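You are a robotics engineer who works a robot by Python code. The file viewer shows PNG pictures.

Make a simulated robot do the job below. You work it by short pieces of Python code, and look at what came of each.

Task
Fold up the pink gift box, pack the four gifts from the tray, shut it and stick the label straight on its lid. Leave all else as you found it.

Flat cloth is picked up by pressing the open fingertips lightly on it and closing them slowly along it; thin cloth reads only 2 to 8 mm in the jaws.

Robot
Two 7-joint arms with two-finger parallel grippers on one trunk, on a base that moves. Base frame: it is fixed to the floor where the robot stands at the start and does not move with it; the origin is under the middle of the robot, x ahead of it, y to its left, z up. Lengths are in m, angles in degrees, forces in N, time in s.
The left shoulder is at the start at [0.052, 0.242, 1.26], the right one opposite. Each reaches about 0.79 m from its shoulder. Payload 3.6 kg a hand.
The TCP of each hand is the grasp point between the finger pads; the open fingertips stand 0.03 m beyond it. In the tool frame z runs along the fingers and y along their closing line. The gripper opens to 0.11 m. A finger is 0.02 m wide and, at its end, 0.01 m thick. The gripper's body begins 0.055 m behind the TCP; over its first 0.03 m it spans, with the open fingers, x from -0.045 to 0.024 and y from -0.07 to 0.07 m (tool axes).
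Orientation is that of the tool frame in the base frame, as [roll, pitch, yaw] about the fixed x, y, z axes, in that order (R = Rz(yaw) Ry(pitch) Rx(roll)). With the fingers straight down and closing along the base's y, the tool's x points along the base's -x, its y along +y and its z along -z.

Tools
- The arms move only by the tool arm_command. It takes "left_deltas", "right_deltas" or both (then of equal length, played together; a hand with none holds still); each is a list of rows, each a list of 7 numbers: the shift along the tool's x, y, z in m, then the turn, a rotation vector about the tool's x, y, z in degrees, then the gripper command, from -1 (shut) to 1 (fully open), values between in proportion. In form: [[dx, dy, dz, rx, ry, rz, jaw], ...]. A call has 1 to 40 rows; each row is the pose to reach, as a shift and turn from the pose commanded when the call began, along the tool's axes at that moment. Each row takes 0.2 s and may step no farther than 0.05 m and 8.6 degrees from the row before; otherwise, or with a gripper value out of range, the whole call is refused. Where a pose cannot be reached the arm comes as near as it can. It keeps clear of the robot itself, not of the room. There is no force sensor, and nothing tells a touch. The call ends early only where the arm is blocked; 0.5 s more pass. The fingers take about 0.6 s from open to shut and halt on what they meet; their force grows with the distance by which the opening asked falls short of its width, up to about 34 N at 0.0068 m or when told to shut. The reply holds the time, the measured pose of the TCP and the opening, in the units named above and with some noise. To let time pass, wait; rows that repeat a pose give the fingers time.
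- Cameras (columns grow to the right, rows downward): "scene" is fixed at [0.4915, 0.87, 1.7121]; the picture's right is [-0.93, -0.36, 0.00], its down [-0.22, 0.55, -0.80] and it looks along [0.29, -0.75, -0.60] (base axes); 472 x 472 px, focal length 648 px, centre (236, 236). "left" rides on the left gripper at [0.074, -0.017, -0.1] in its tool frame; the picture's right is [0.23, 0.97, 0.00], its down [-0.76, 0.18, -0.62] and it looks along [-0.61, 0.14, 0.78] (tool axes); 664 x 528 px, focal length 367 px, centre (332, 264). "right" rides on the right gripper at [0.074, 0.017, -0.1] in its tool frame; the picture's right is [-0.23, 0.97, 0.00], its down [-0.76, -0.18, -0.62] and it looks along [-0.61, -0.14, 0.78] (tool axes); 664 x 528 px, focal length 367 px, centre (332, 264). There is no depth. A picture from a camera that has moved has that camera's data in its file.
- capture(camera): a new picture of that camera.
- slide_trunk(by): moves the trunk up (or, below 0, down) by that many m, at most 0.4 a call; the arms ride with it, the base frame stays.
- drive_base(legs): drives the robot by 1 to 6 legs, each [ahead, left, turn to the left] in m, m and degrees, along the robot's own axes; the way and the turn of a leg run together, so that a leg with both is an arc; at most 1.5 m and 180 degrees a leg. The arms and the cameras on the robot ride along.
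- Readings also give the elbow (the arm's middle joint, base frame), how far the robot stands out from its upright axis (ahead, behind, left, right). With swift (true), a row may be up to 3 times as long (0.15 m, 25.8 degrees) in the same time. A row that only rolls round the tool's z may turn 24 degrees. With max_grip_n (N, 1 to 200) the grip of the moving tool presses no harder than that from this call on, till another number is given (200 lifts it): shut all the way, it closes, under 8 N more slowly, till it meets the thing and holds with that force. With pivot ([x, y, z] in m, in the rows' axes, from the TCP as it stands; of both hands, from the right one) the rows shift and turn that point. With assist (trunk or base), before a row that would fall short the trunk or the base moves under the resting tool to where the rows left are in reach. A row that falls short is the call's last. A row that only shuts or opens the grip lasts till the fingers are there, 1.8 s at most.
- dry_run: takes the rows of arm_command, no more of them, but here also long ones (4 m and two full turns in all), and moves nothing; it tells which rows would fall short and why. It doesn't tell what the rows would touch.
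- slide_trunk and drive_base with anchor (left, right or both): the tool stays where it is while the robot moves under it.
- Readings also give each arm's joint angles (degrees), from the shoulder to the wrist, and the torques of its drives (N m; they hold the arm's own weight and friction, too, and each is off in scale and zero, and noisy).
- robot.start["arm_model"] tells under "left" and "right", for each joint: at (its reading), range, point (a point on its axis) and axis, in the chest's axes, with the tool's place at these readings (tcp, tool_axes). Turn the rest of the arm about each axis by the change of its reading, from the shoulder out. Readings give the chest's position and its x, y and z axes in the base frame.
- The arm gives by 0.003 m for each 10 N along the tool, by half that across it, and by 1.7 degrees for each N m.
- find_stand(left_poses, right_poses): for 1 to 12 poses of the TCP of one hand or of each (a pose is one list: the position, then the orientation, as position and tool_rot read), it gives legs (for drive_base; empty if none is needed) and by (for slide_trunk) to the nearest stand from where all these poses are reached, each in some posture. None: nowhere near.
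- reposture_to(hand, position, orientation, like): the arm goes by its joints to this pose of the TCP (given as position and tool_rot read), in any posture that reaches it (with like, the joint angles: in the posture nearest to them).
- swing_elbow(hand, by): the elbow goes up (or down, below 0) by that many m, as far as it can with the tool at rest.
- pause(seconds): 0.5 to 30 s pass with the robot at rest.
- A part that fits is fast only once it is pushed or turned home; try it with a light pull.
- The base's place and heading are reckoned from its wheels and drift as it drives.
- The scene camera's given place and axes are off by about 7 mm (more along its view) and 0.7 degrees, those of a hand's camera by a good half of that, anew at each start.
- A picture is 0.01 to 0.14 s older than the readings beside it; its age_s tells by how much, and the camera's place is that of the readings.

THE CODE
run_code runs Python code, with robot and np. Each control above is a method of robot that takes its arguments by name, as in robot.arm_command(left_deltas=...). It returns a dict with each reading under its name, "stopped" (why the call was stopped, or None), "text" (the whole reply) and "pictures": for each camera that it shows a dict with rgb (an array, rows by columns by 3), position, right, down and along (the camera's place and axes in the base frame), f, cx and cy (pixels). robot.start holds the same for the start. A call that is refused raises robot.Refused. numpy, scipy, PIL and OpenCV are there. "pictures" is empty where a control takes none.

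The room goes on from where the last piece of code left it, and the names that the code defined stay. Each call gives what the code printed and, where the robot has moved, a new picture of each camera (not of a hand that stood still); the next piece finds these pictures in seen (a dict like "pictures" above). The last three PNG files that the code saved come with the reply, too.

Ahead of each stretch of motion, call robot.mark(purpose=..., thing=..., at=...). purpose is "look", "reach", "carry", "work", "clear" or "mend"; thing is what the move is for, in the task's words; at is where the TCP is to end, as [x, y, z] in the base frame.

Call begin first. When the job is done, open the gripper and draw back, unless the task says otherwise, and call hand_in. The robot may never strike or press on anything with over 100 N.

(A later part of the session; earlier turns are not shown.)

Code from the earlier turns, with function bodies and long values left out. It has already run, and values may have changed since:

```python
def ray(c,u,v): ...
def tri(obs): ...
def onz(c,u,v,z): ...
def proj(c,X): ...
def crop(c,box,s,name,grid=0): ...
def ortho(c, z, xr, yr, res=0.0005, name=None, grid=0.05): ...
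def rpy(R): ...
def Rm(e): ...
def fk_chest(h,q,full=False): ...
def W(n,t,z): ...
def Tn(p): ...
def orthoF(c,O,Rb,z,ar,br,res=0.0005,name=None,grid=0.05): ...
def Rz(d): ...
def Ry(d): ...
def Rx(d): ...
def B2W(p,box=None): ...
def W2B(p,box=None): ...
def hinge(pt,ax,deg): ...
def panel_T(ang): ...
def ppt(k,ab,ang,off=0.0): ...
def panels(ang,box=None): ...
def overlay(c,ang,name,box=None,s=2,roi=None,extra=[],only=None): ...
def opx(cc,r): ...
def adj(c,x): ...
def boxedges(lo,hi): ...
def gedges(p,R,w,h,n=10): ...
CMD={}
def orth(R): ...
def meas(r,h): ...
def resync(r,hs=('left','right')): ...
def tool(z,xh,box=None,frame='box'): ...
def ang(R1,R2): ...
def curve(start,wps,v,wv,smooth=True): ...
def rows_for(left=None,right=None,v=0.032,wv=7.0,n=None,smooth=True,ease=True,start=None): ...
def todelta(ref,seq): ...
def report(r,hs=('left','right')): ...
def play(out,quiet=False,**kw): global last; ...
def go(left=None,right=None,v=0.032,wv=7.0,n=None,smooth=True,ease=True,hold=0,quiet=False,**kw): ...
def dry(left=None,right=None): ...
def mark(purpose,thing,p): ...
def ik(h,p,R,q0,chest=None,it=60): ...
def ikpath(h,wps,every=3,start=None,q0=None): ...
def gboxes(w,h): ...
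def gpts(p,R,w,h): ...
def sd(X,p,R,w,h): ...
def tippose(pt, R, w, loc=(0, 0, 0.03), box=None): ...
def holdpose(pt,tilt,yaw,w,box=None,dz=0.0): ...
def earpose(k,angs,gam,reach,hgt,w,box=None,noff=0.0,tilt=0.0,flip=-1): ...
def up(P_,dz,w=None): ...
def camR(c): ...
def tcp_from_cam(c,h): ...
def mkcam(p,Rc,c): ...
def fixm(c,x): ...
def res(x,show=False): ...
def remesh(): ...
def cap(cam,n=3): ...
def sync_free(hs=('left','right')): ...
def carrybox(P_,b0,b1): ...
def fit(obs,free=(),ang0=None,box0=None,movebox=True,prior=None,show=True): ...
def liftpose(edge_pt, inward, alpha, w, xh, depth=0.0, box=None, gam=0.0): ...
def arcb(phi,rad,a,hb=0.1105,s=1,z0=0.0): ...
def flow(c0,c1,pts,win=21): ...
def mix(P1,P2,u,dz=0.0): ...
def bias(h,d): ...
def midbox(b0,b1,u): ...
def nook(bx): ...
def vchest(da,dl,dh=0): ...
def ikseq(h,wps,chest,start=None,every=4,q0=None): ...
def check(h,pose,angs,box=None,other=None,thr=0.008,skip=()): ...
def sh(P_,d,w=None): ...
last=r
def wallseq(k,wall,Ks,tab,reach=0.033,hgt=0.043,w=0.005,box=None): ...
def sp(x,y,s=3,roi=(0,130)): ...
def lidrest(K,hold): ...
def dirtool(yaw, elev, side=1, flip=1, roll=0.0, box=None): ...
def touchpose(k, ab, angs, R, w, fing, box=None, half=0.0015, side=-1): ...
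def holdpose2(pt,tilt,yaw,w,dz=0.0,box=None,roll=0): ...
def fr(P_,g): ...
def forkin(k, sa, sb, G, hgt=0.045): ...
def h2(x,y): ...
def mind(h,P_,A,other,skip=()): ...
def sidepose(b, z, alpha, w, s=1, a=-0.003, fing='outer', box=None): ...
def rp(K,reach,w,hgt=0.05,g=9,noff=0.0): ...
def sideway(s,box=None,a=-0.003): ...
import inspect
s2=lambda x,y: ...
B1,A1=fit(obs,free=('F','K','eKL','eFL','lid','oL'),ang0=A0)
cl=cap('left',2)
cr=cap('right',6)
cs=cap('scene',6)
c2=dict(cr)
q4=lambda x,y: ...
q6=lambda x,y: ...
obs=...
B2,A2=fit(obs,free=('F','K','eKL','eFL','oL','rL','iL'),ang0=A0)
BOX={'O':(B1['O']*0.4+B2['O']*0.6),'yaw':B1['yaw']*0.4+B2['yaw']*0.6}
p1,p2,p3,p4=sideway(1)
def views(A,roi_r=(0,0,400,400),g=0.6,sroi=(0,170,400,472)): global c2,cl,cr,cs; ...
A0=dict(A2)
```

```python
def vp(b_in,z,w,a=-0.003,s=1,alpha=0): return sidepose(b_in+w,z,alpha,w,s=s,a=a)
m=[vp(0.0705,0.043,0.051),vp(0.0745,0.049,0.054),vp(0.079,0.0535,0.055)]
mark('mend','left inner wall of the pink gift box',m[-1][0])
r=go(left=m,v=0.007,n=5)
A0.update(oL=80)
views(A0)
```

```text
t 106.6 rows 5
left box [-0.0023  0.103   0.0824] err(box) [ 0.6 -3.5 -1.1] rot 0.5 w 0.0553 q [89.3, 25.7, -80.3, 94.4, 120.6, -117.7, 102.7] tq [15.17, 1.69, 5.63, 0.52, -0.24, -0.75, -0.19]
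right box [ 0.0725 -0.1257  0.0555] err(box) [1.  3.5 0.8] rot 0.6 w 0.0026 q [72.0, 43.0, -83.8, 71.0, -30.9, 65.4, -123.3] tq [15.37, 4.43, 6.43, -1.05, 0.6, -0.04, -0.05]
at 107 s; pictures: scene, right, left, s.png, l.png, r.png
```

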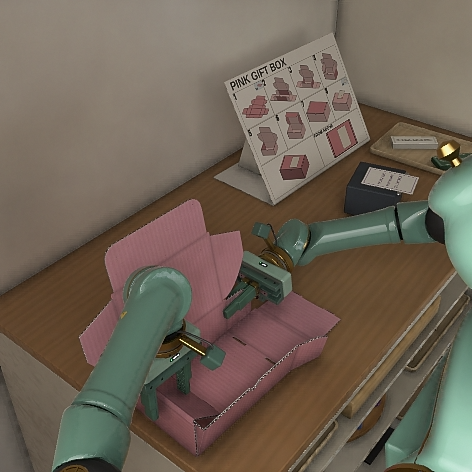

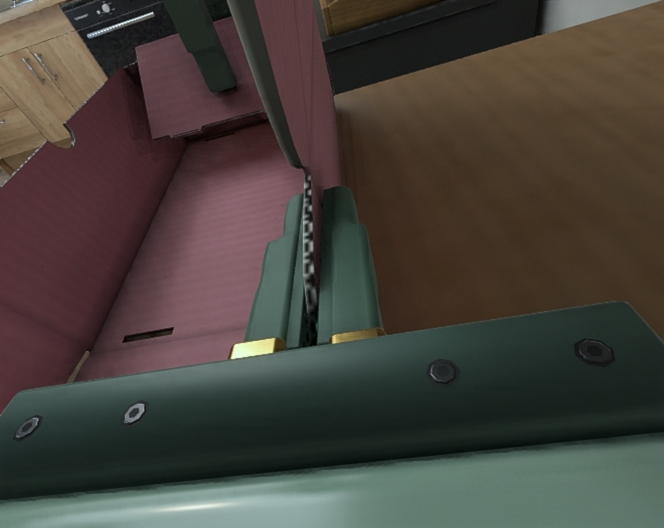

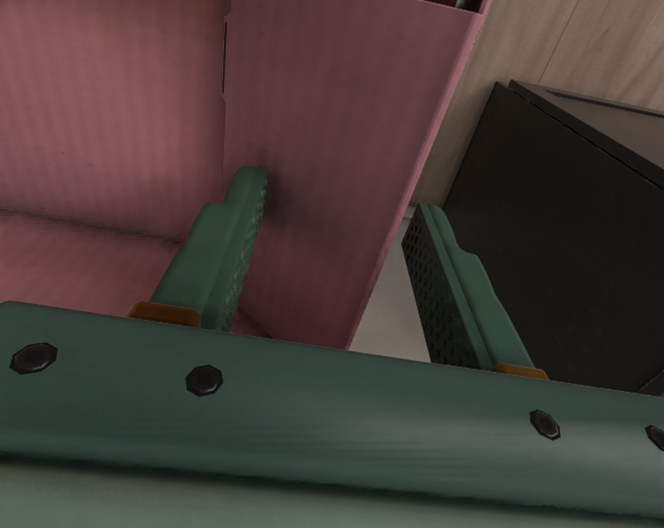

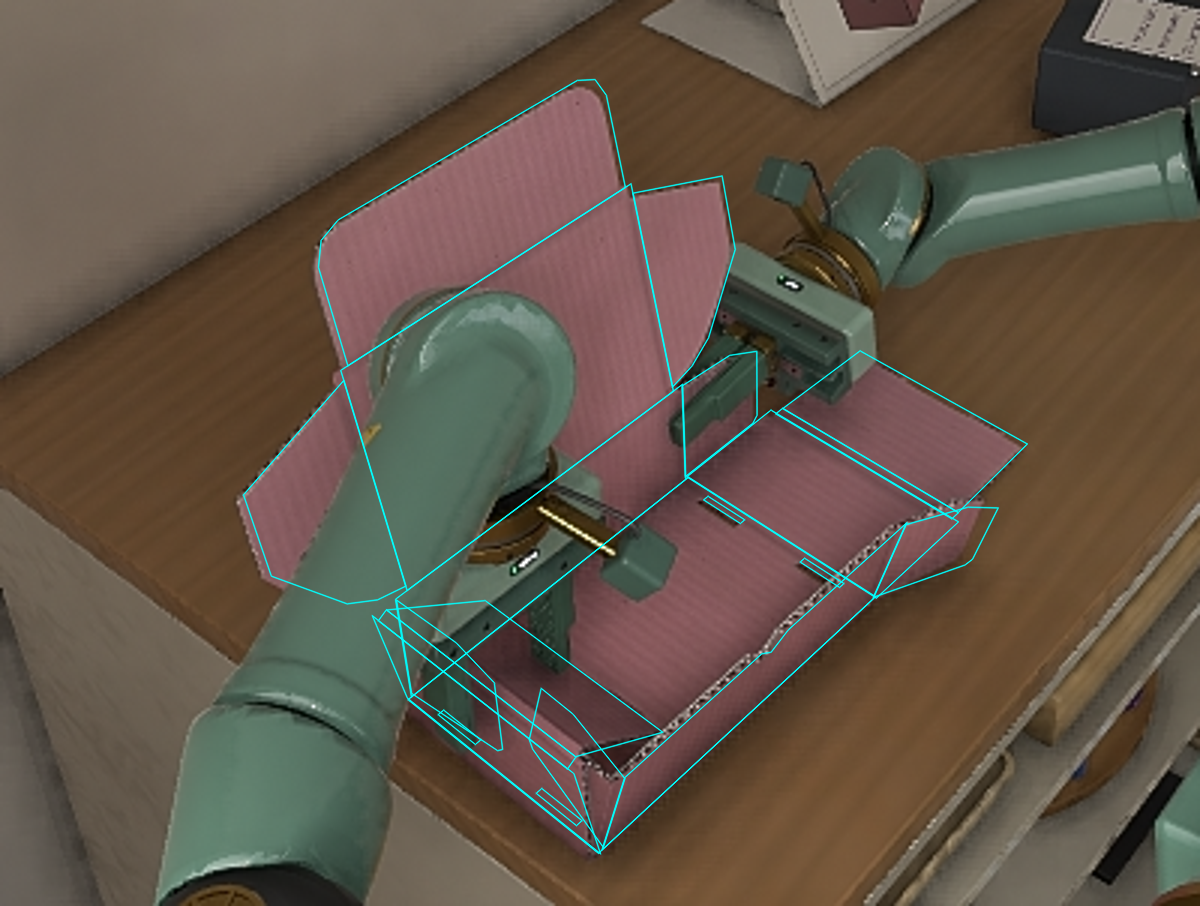

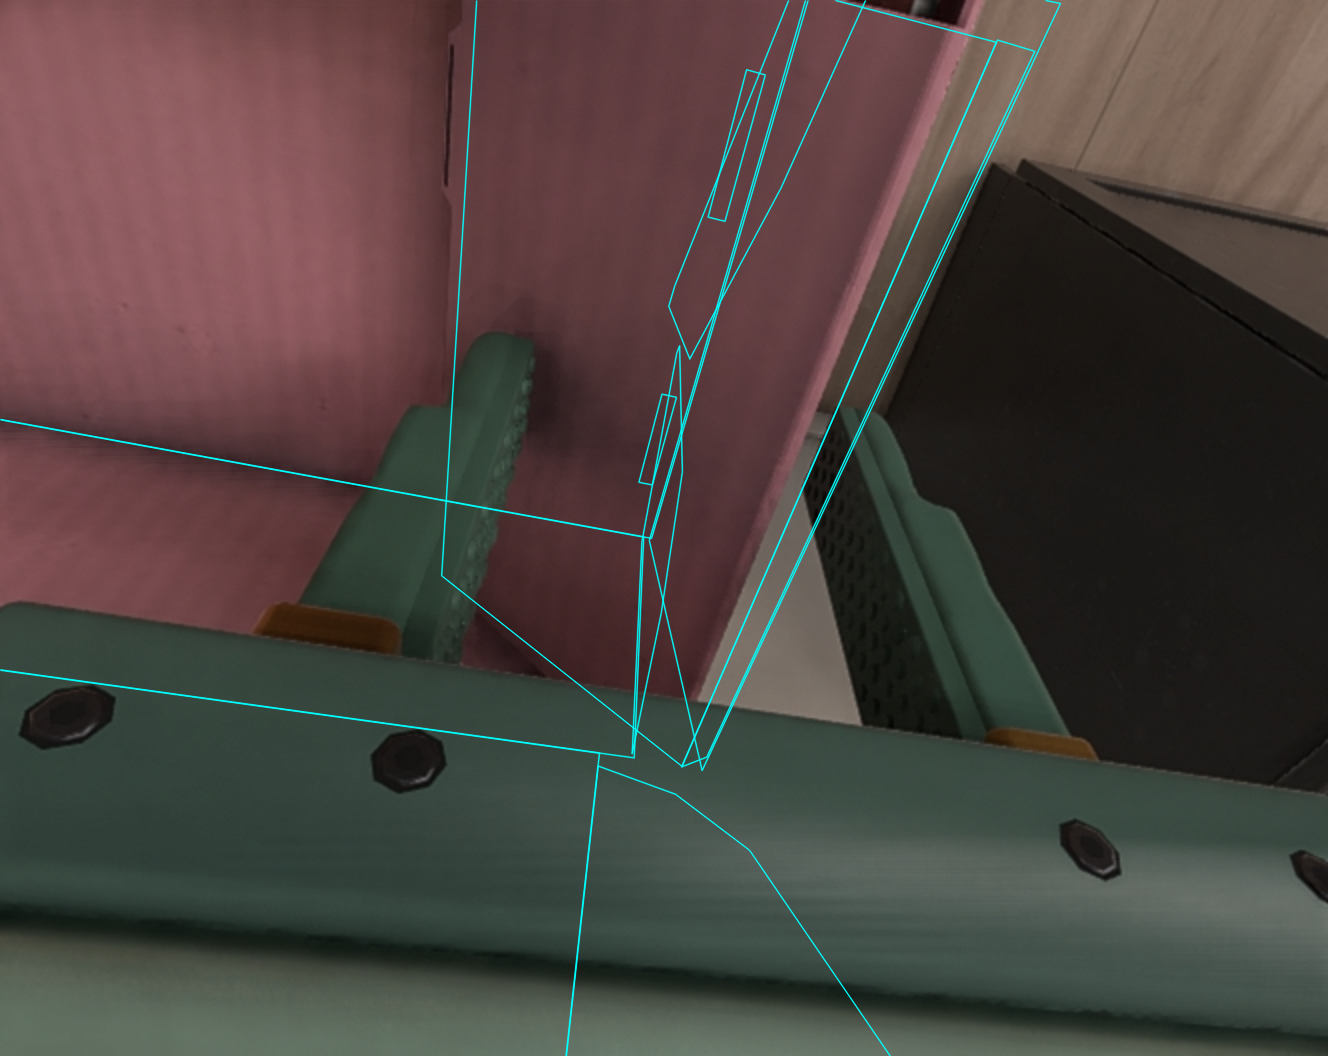

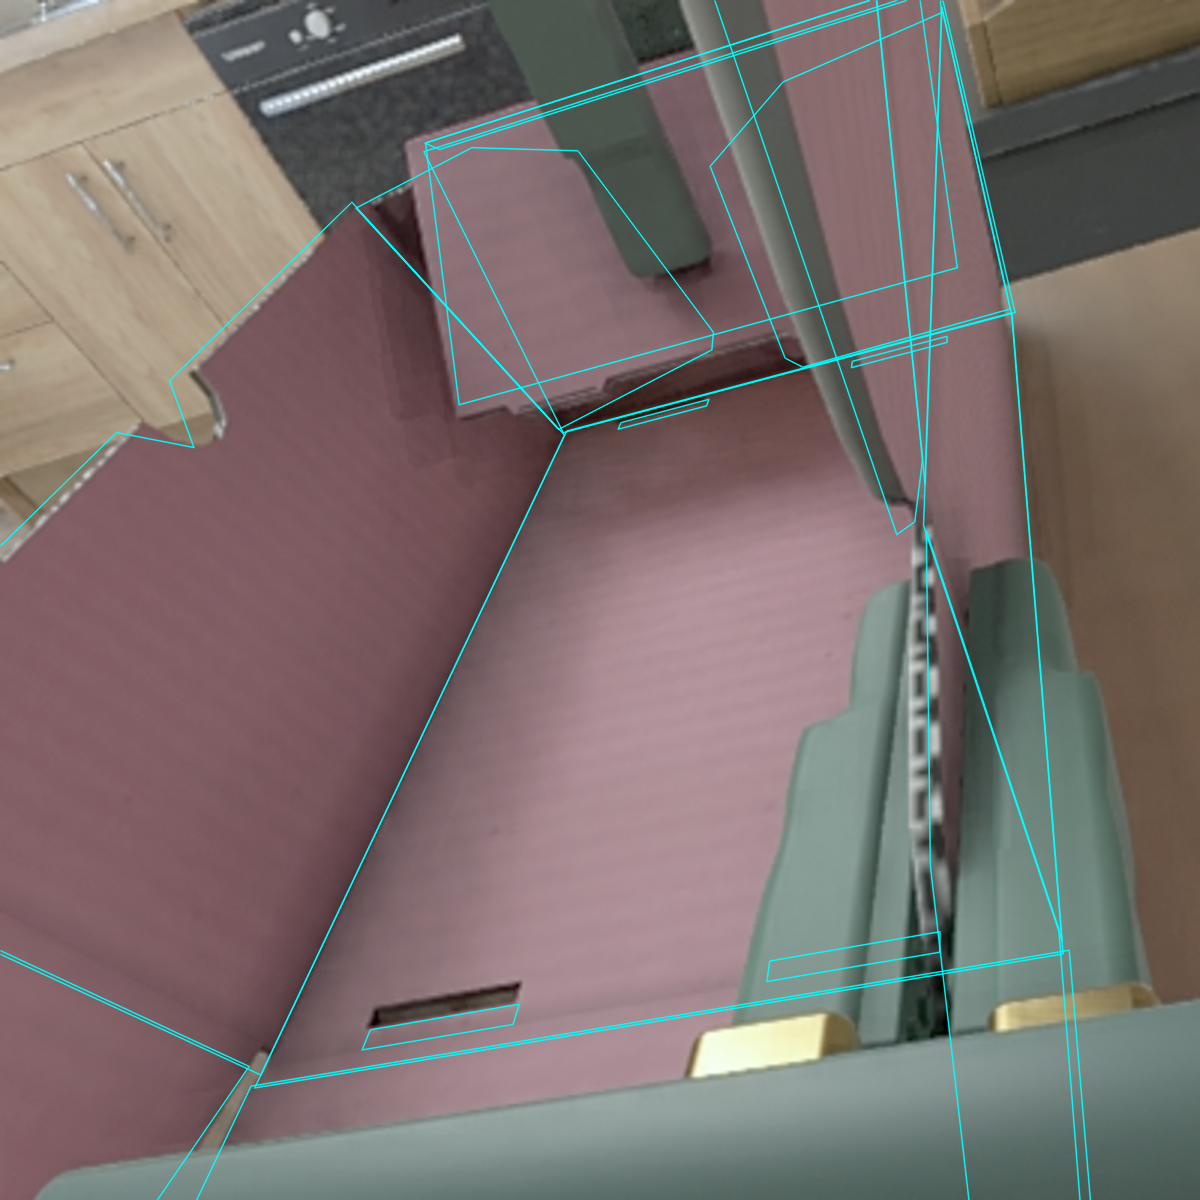

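```python
cr=cap('right',8);cs=cap('scene',8);cl=cap('left',8)
gam=lambda c,g:{**c,'rgb':np.clip(255*(c['rgb']/255.)**g,0,255).astype(np.uint8)}
crop(gam(cr,0.55),(100,0,350,170),5,'r.png',20)
crop(gam(cs,0.7),(150,380,240,465),11,'s.png',10)
crop(gam(cl,0.6),(200,0,520,360),3,'l.png',20)
```

```text
at 107 s; pictures: r.png, s.png, l.png
```

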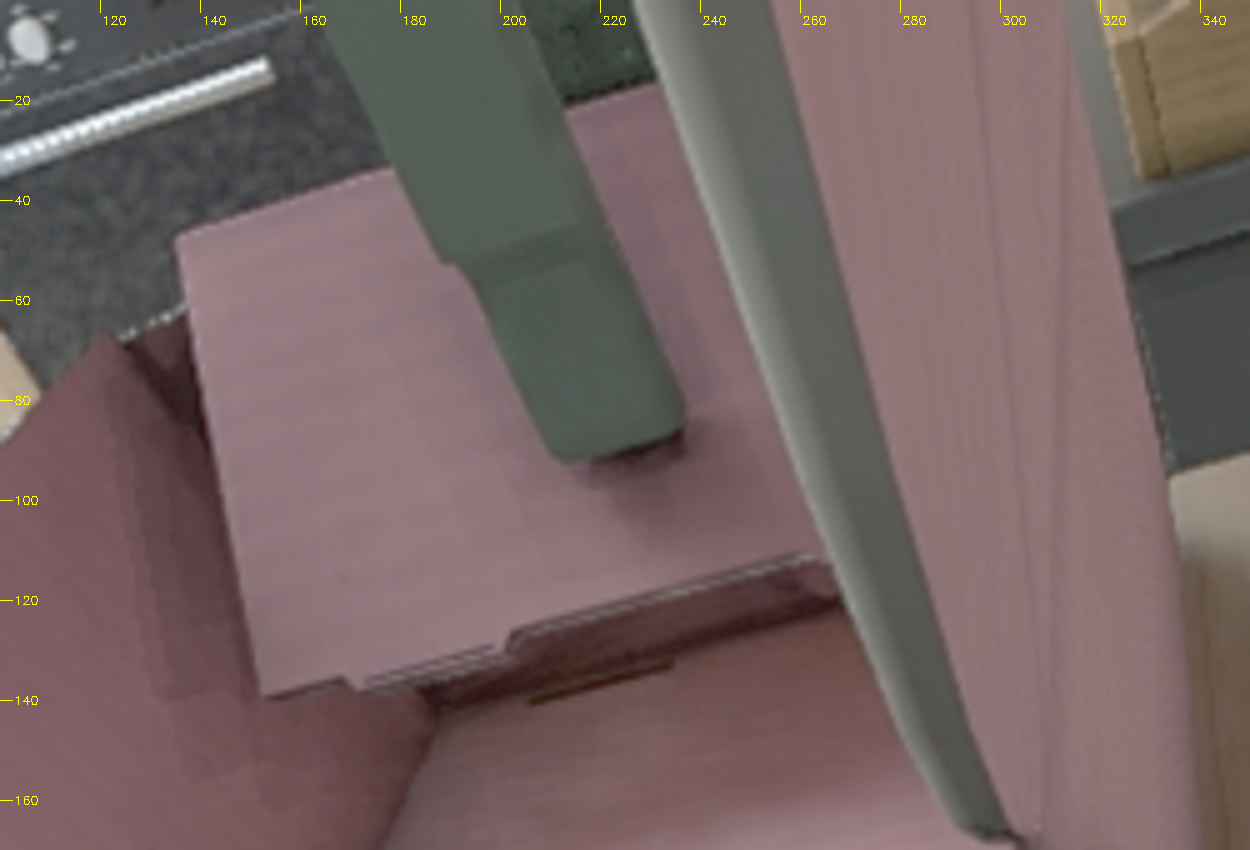

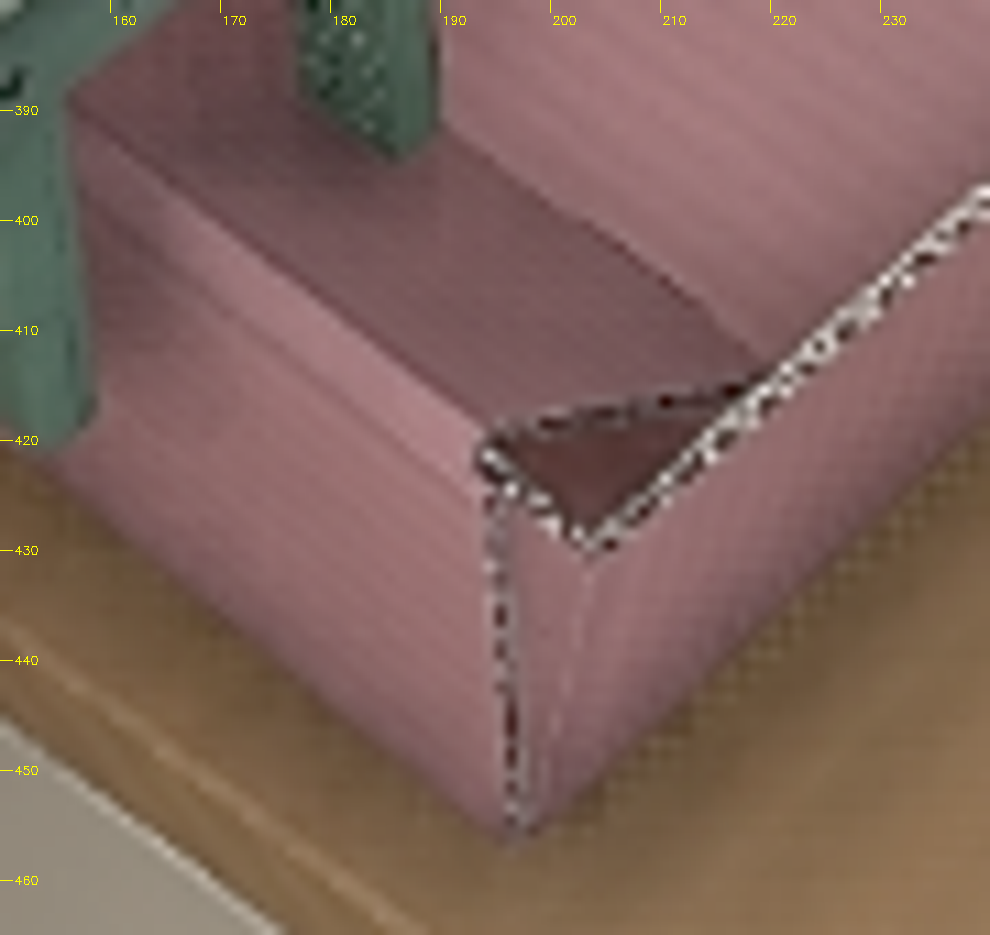

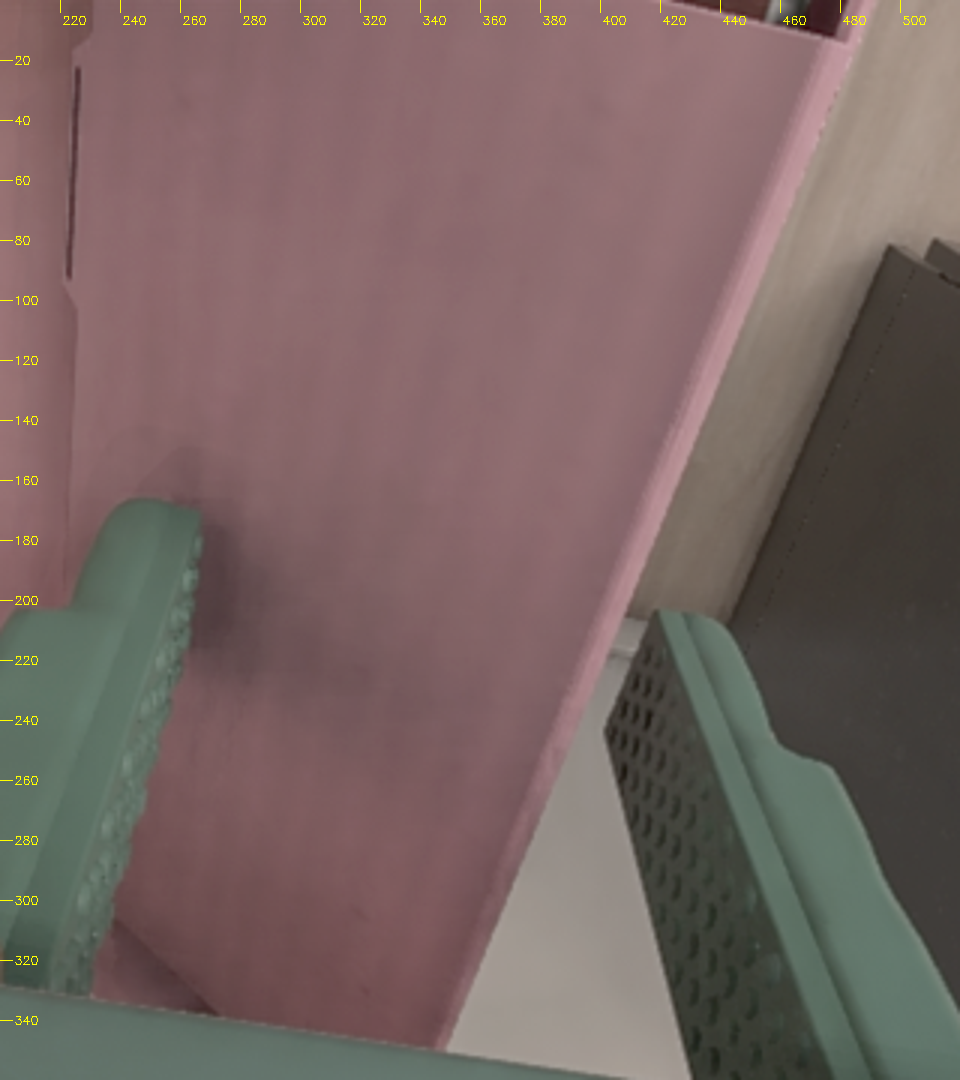

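```python
q5=lambda x,y:(100+x/5,y/5);q11=lambda x,y:(150+x/11,380+y/11);q3=lambda x,y:(200+x/3,y/3)
obs=[(cr,'iL',(-0.0688,0.199),q5(178,240),-0.0015),(cr,'iL',(-0.0664,0.2755),q5(262,695),-0.0015),(cr,'F',(-0.1505,0.111),q5(115,338),0),(cr,'base',(-0.0725,0.1115),q5(437,712)),(cr,'base',(-0.038,0.1073),q5(601,683)),(cr,'eKL',(0.076,0.175),q5(825,595)),
(cr,'base',(-0.038,-0.1073),(447/3,1005/3)),(cr,'F',(-0.1505,0.0105),(197/3,368/3)),(cr,'F',(-0.1505,-0.0105),(140/3,425/3)),
(cs,'oL',(-0.0735,0.113),q11(515,840),-0.001),(cs,'iL',(-0.0688,0.199),q11(483,440),-0.001),(cs,'F',(-0.1505,0.111),q11(592,548),0),(cs,'oL',(-0.0735,0.1928),q11(492,510),-0.001),(cs,'base',(0.038,-0.1073),(719/3,170+513/3)),
(cl,'iL',(-0.0688,0.199),q3(825,38),-0.0015),(cl,'iL',(-0.021,0.2755),q3(76,312),-0.0015)]
A0.update(oL=88,rL=30,iL=100,F=78)
B3,A3=fit(obs,free=('F','eKL','oL','rL','iL'),ang0=A0)
_=overlay(cs,A3,'s.png',B3,8,(130,350,250,472))
_=overlay(cl,A3,'l.png',B3,2)
_=overlay(gam(cr,0.6),A3,'r.png',B3,3,(0,0,400,400))
for e in (90,99):
    A=dict(A3,eFL=e);print(e,[ (ppt('eFL',x,A)*1000).round(1) for x in[(-0.149,0.1105),(-0.147,0.13),(-0.145,0.153),(-0.132,0.178)]])
print([(ppt(k,x,A3)*1000).round(1) for k,x in[('oL',(0,0.1922)),('iL',(0,0.199)),('iL',(0,0.209)),('iL',(0,0.2755))]])
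```

```text
box [0.6816 0.4385 0.8619] -20.22 shift [0.8771 3.6479] {'F': 78.3, 'eKL': 92.1, 'oL': 86.4, 'rL': 66.9, 'iL': 65.8} res [1.6 1.4 4.1 0.9 1.3 1.  1.7 2.9 3.6 1.6 1.4 1.3 1.2 0.5 2.  4.8]
90 [array([-88. , 110.5,  74.9]), array([-68.5, 110.5,  76.9]), array([-45.6, 110.5,  79.6]), array([-18.5, 110.5,  72. ])]
99 [array([-88. , 110.5,  74.9]), array([-68.7, 107.4,  76.9]), array([-46.1, 103.9,  79.5]), array([-19.3,  99.9,  71.8])]
[array([  0., 118.,  79.]), array([  0. , 111.9,  82.1]), array([  0. , 104.1,  75.8]), array([ 0. , 52.6, 33.7])]
at 107 s; pictures: s.png, l.png, r.png
```

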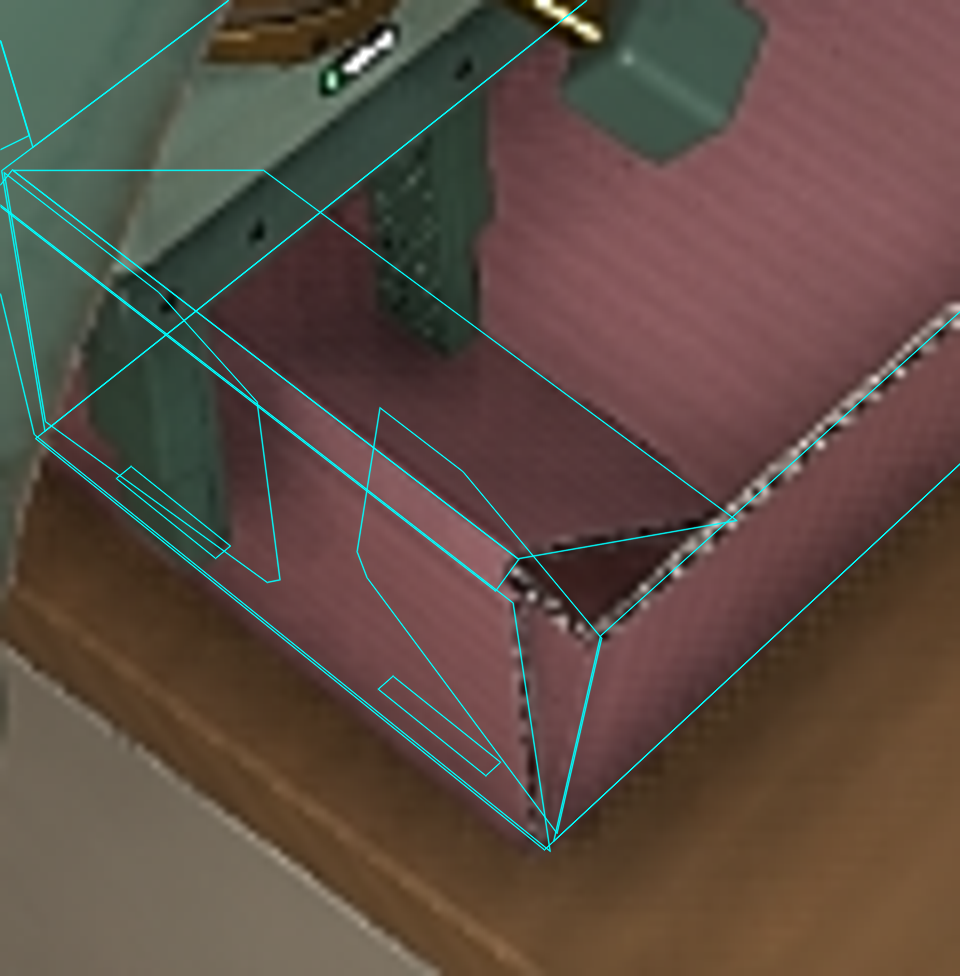

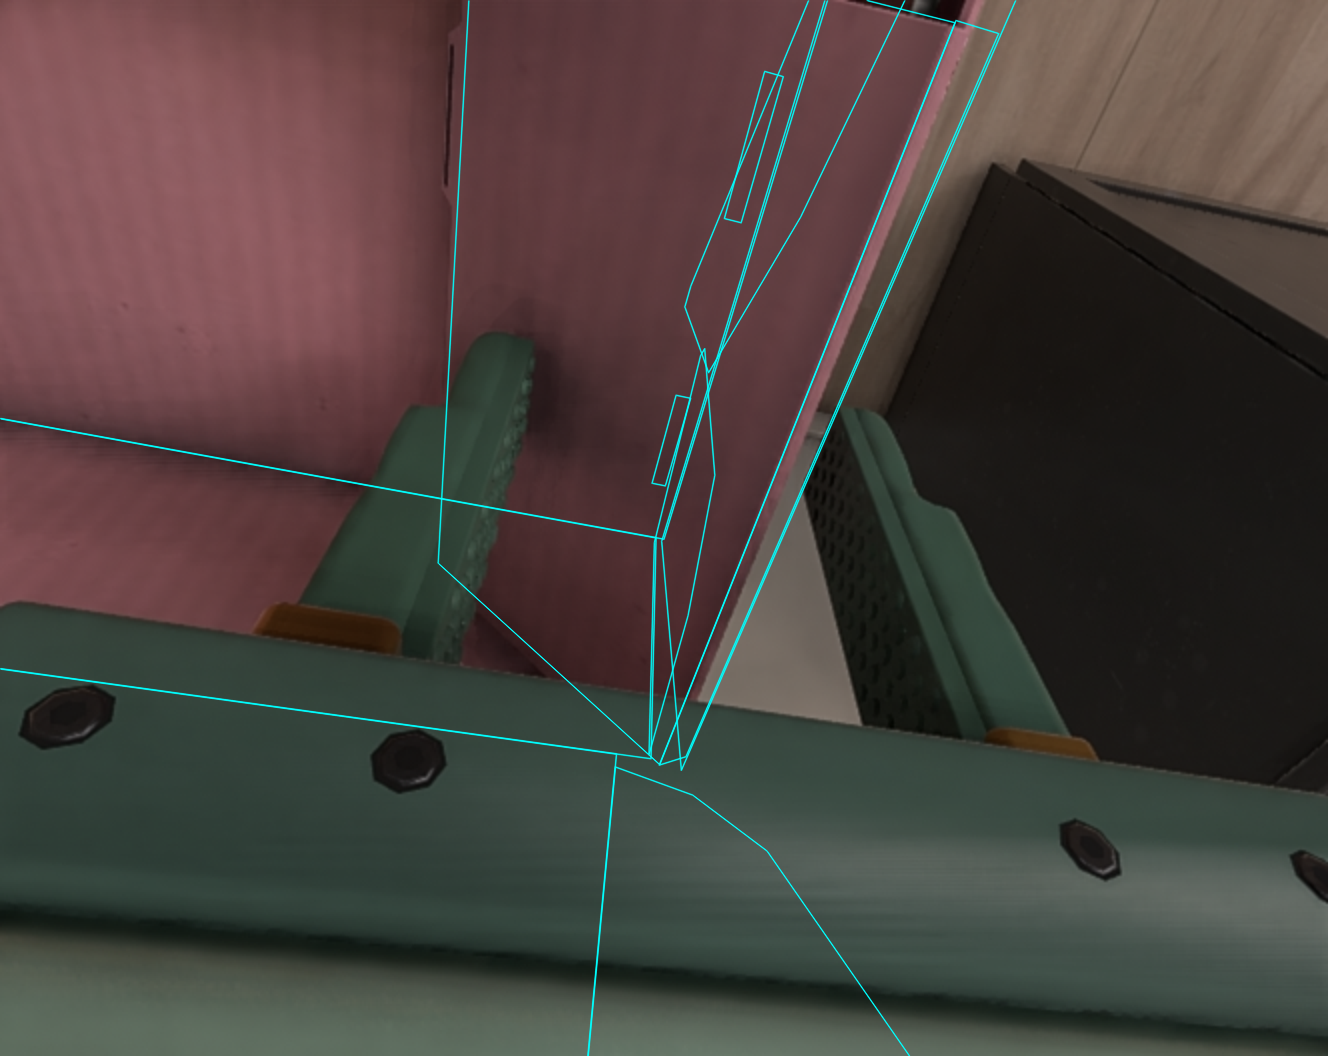

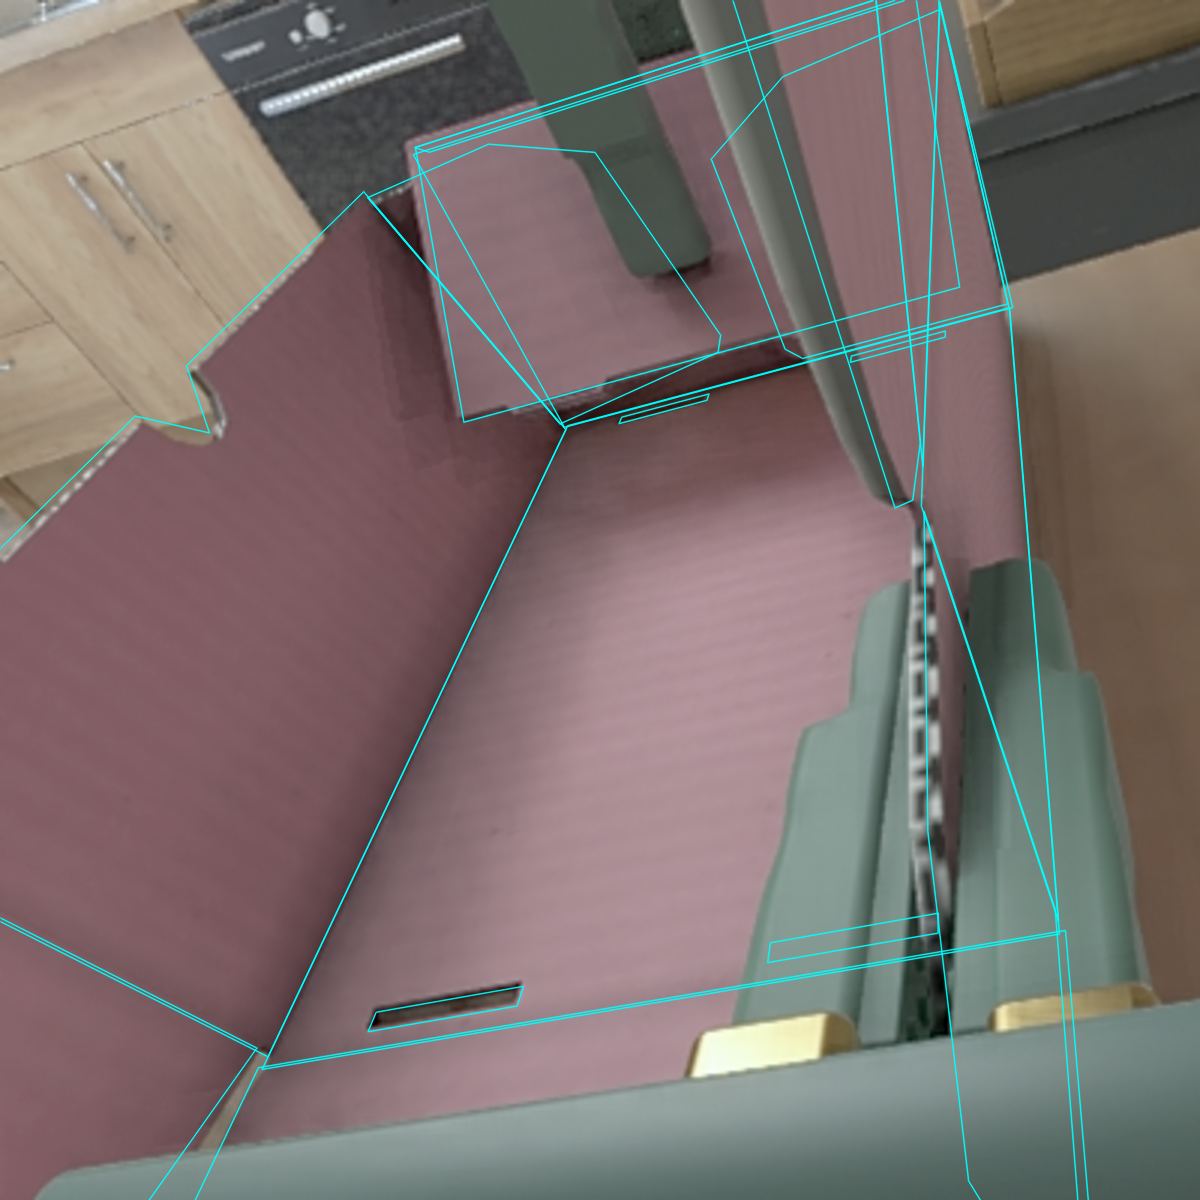

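```python
def tp(phi,bout,z,w,ac=-0.003,box=None):
    f=np.radians(phi);R=tool((0,0,-1),(-np.cos(f),-np.sin(f),0),box)
    bc=bout-0.005*np.cos(f)-0.01*np.sin(f)
    c=np.array([ac,bc,z+0.03])+(w/2+0.005)*np.array([-np.sin(f),np.cos(f),0])
    return (B2W(c,box),R,w)
t1=[tp(8,0.0745,0.055,0.064),tp(22,0.0735,0.055,0.08),tp(36,0.0735,0.055,0.096),tp(50,0.0735,0.055,0.108),tp(64,0.0735,0.055,0.108),tp(78,0.0735,0.055,0.098),tp(88,0.0735,0.055,0.086),tp(90,0.0735,0.055,0.075),tp(90,0.0735,0.055,0.0675)]
dry(left=t1)
Ak=dict(A3,eFL=88,K=89,oL=87)
for k in t1: print(W2B(k[0]).round(3),check('left',k,Ak,other=CMD['right'],thr=0.008))
print(robot.start['arm_model']['left'][-1] if isinstance(robot.start['arm_model']['left'],list) else robot.start['arm_model']['left'].keys())
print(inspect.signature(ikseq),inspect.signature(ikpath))
```

```text
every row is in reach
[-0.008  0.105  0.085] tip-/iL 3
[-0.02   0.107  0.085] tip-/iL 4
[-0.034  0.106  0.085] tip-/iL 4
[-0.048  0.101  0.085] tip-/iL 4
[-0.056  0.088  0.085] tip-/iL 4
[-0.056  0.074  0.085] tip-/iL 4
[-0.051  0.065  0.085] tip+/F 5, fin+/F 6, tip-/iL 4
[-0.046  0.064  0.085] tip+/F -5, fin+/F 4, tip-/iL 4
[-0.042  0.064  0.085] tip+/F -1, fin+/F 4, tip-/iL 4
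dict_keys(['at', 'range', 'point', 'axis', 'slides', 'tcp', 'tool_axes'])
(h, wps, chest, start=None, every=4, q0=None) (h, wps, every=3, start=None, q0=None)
at 107 s; pictures: scene
```

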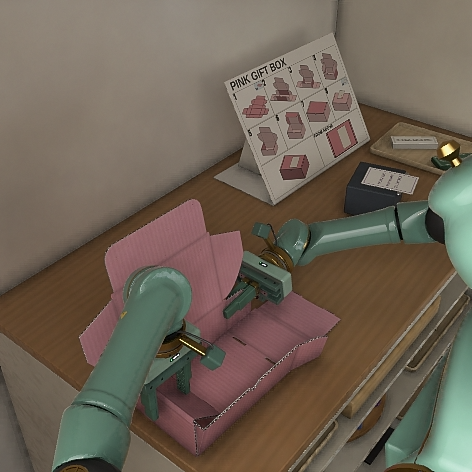

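```python
print(robot.start['arm_model']['left']['range'])
mark('mend','front wall of the pink gift box',t1[-1][0])
r=go(left=t1,v=0.008,wv=7.5)
A0=dict(A3,F=89,eFL=89,K=89,oL=87)
views(A0)
```

```text
[[-66.0, 170.0], [-23.0, 147.0], [-147.0, 147.0], [2.0, 144.0], [-164.0, 164.0], [-164.0, 164.0], [-172.0, 172.0]]
t 110.8 rows 14
left box [-0.0414  0.062   0.0835] err(box) [ 0.3 -1.6 -1.5] rot 0.3 w 0.0676 q [130.5, 9.9, -132.2, 101.5, 136.0, -62.2, 172.0] tq [15.69, 1.91, 4.4, -2.84, -0.06, 0.1, -0.2]
right box [ 0.0732 -0.1283  0.055 ] err(box) [1.6 0.9 0.3] rot 0.4 w 0.0026 q [73.3, 43.6, -85.7, 71.6, -28.9, 64.7, -124.1] tq [13.68, 2.01, 4.64, 0.78, -0.06, 0.2, -0.1]
at 111 s; pictures: scene, left, s.png, l.png, r.png
```

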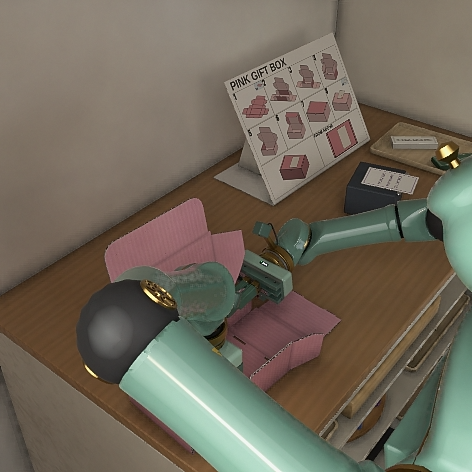

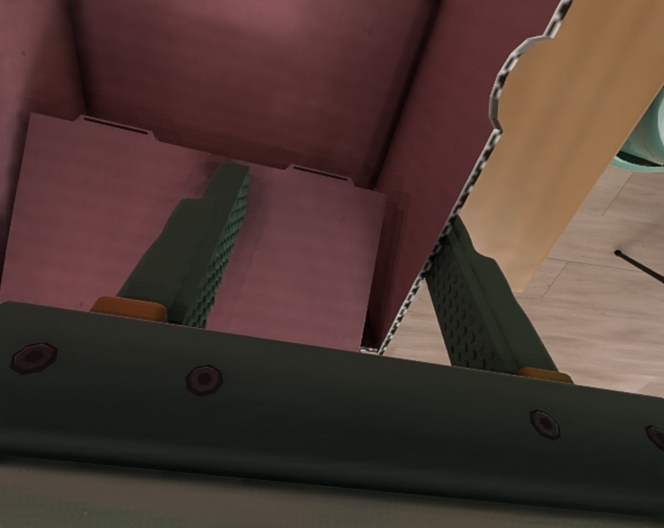

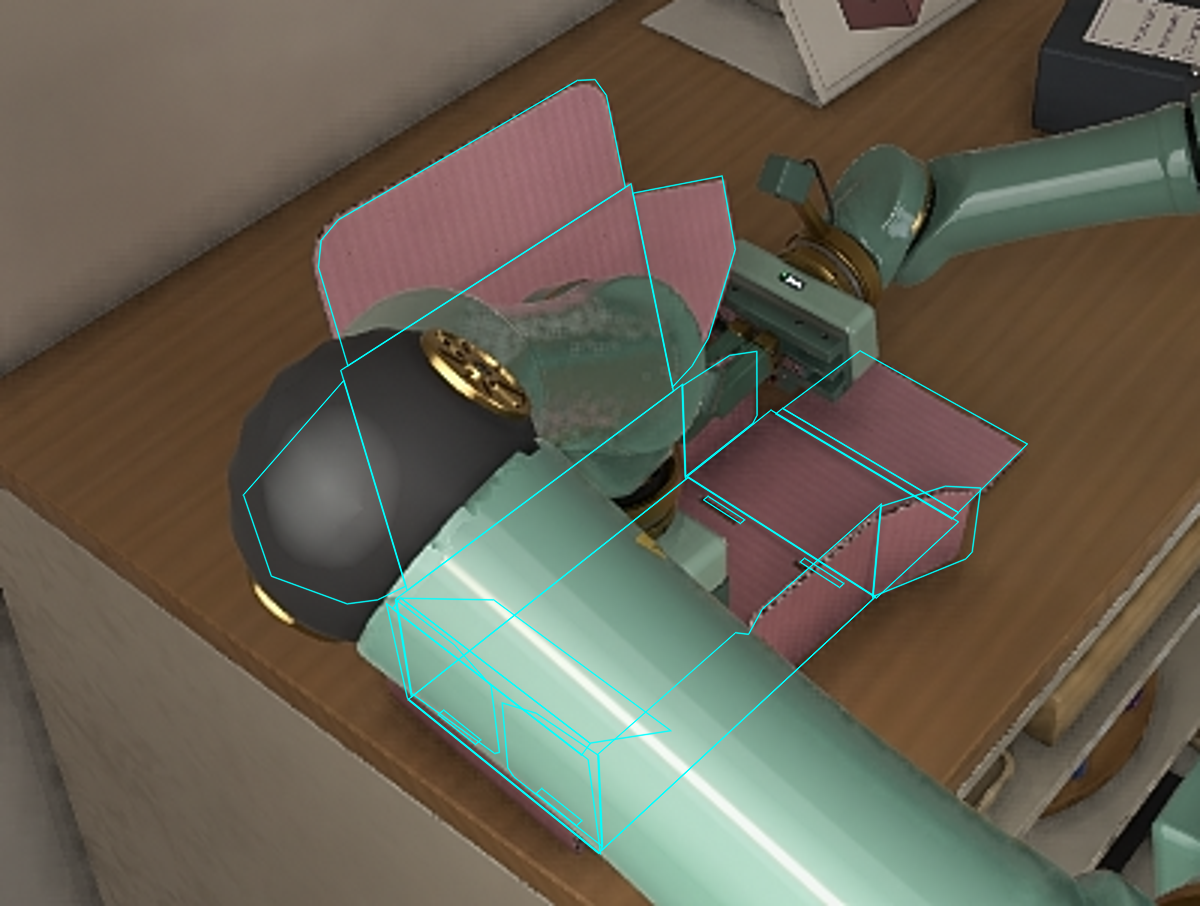

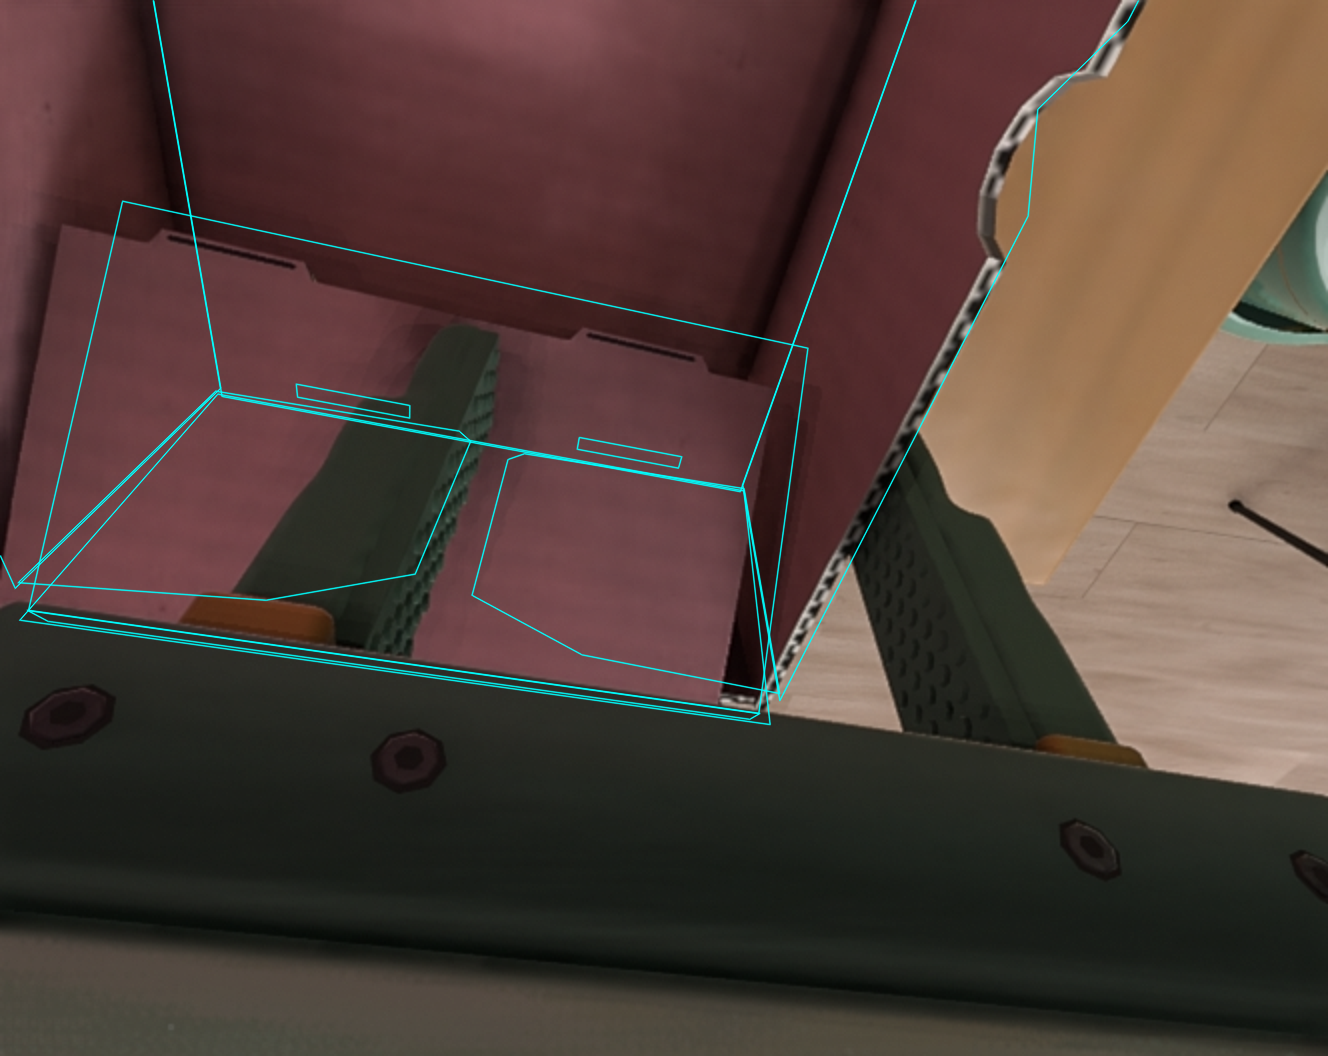

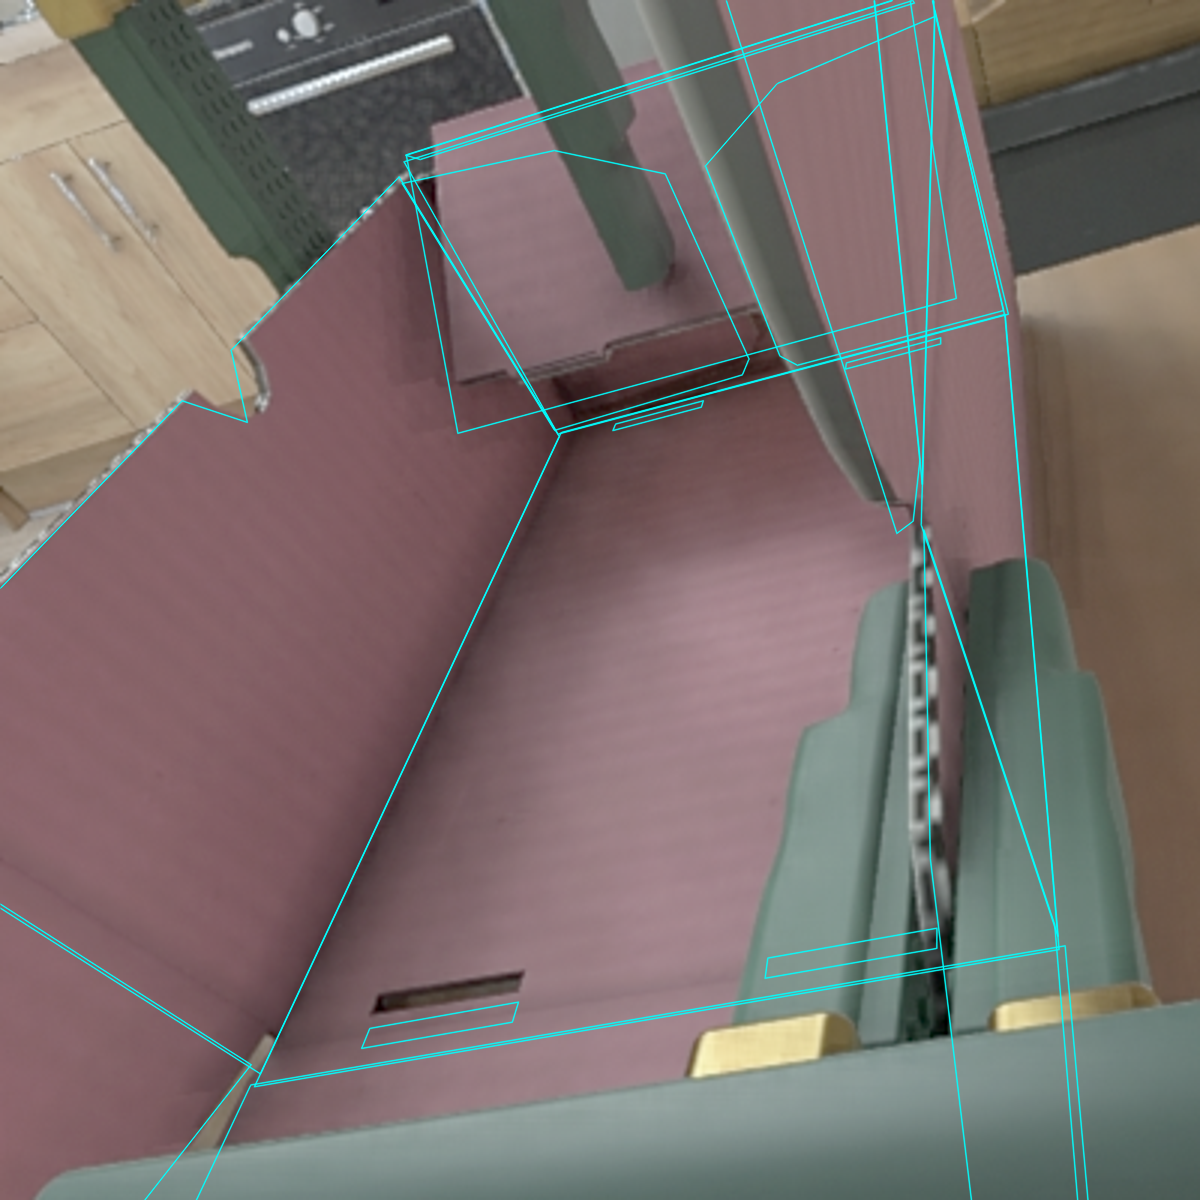

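```python
t3=lambda x,y:(x/3,y/3)
obs=[(cl,'iL',(0.0664,0.2755),h2(63,225),-0.0015),(cl,'iL',(-0.0664,0.2755),h2(770,387),-0.0015),(cl,'F',(-0.1505,0.111),h2(762,708),0),(cl,'F',(-0.1505,0.0105),h2(995,262),0),(cl,'F',(-0.1505,-0.0105),h2(1098,73),0),
(cr,'iL',(-0.0688,0.199),t3(432,125),-0.0015),(cr,'iL',(-0.0664,0.2755),t3(457,382),-0.0015),(cr,'base',(-0.0725,0.1115),t3(573,420)),(cr,'base',(-0.038,-0.1073),t3(448,992)),(cr,'F',(-0.1505,0.111),t3(408,172),0),(cr,'F',(-0.1505,0.0105),t3(243,342),0),(cr,'F',(-0.1505,-0.0105),t3(187,397),0),
(cs,'oL',(-0.0735,0.1928),(578/3,170+845/3),-0.001)][:-1]
B4,A4=fit(obs,free=('F','oL','rL','iL'),ang0=A0)
_=overlay(cl,A4,'l.png',B4,2)
_=overlay(gam(cr,0.6),A4,'r.png',B4,3,(0,0,400,400))
print([(ppt(k,x,A4)*1000).round(1) for k,x in[('oL',(0,0.1922)),('iL',(0,0.199)),('iL',(0,0.209)),('iL',(0,0.2755))]])
print(W2B(CMD['left'][0],B4),W2B(np.array(last['left_elbow']),B4))
```

```text
box [0.6866 0.4382 0.8619] -21.51 shift [5.5149 1.8682] {'F': 85.9, 'oL': 83.9, 'rL': 46.3, 'iL': 84.2} res [0.4 4.2 2.9 4.9 1.6 1.5 2.5 3.  3.5 2.8 1.4 4.3]
[array([  0. , 121.5,  78.7]), array([  0. , 117.1,  83.9]), array([  0. , 108.8,  78.3]), array([ 0. , 53.9, 40.8])]
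[-0.0476  0.0588  0.085 ] [-0.1737  0.2596  0.4389]
at 111 s; pictures: l.png, r.png
```

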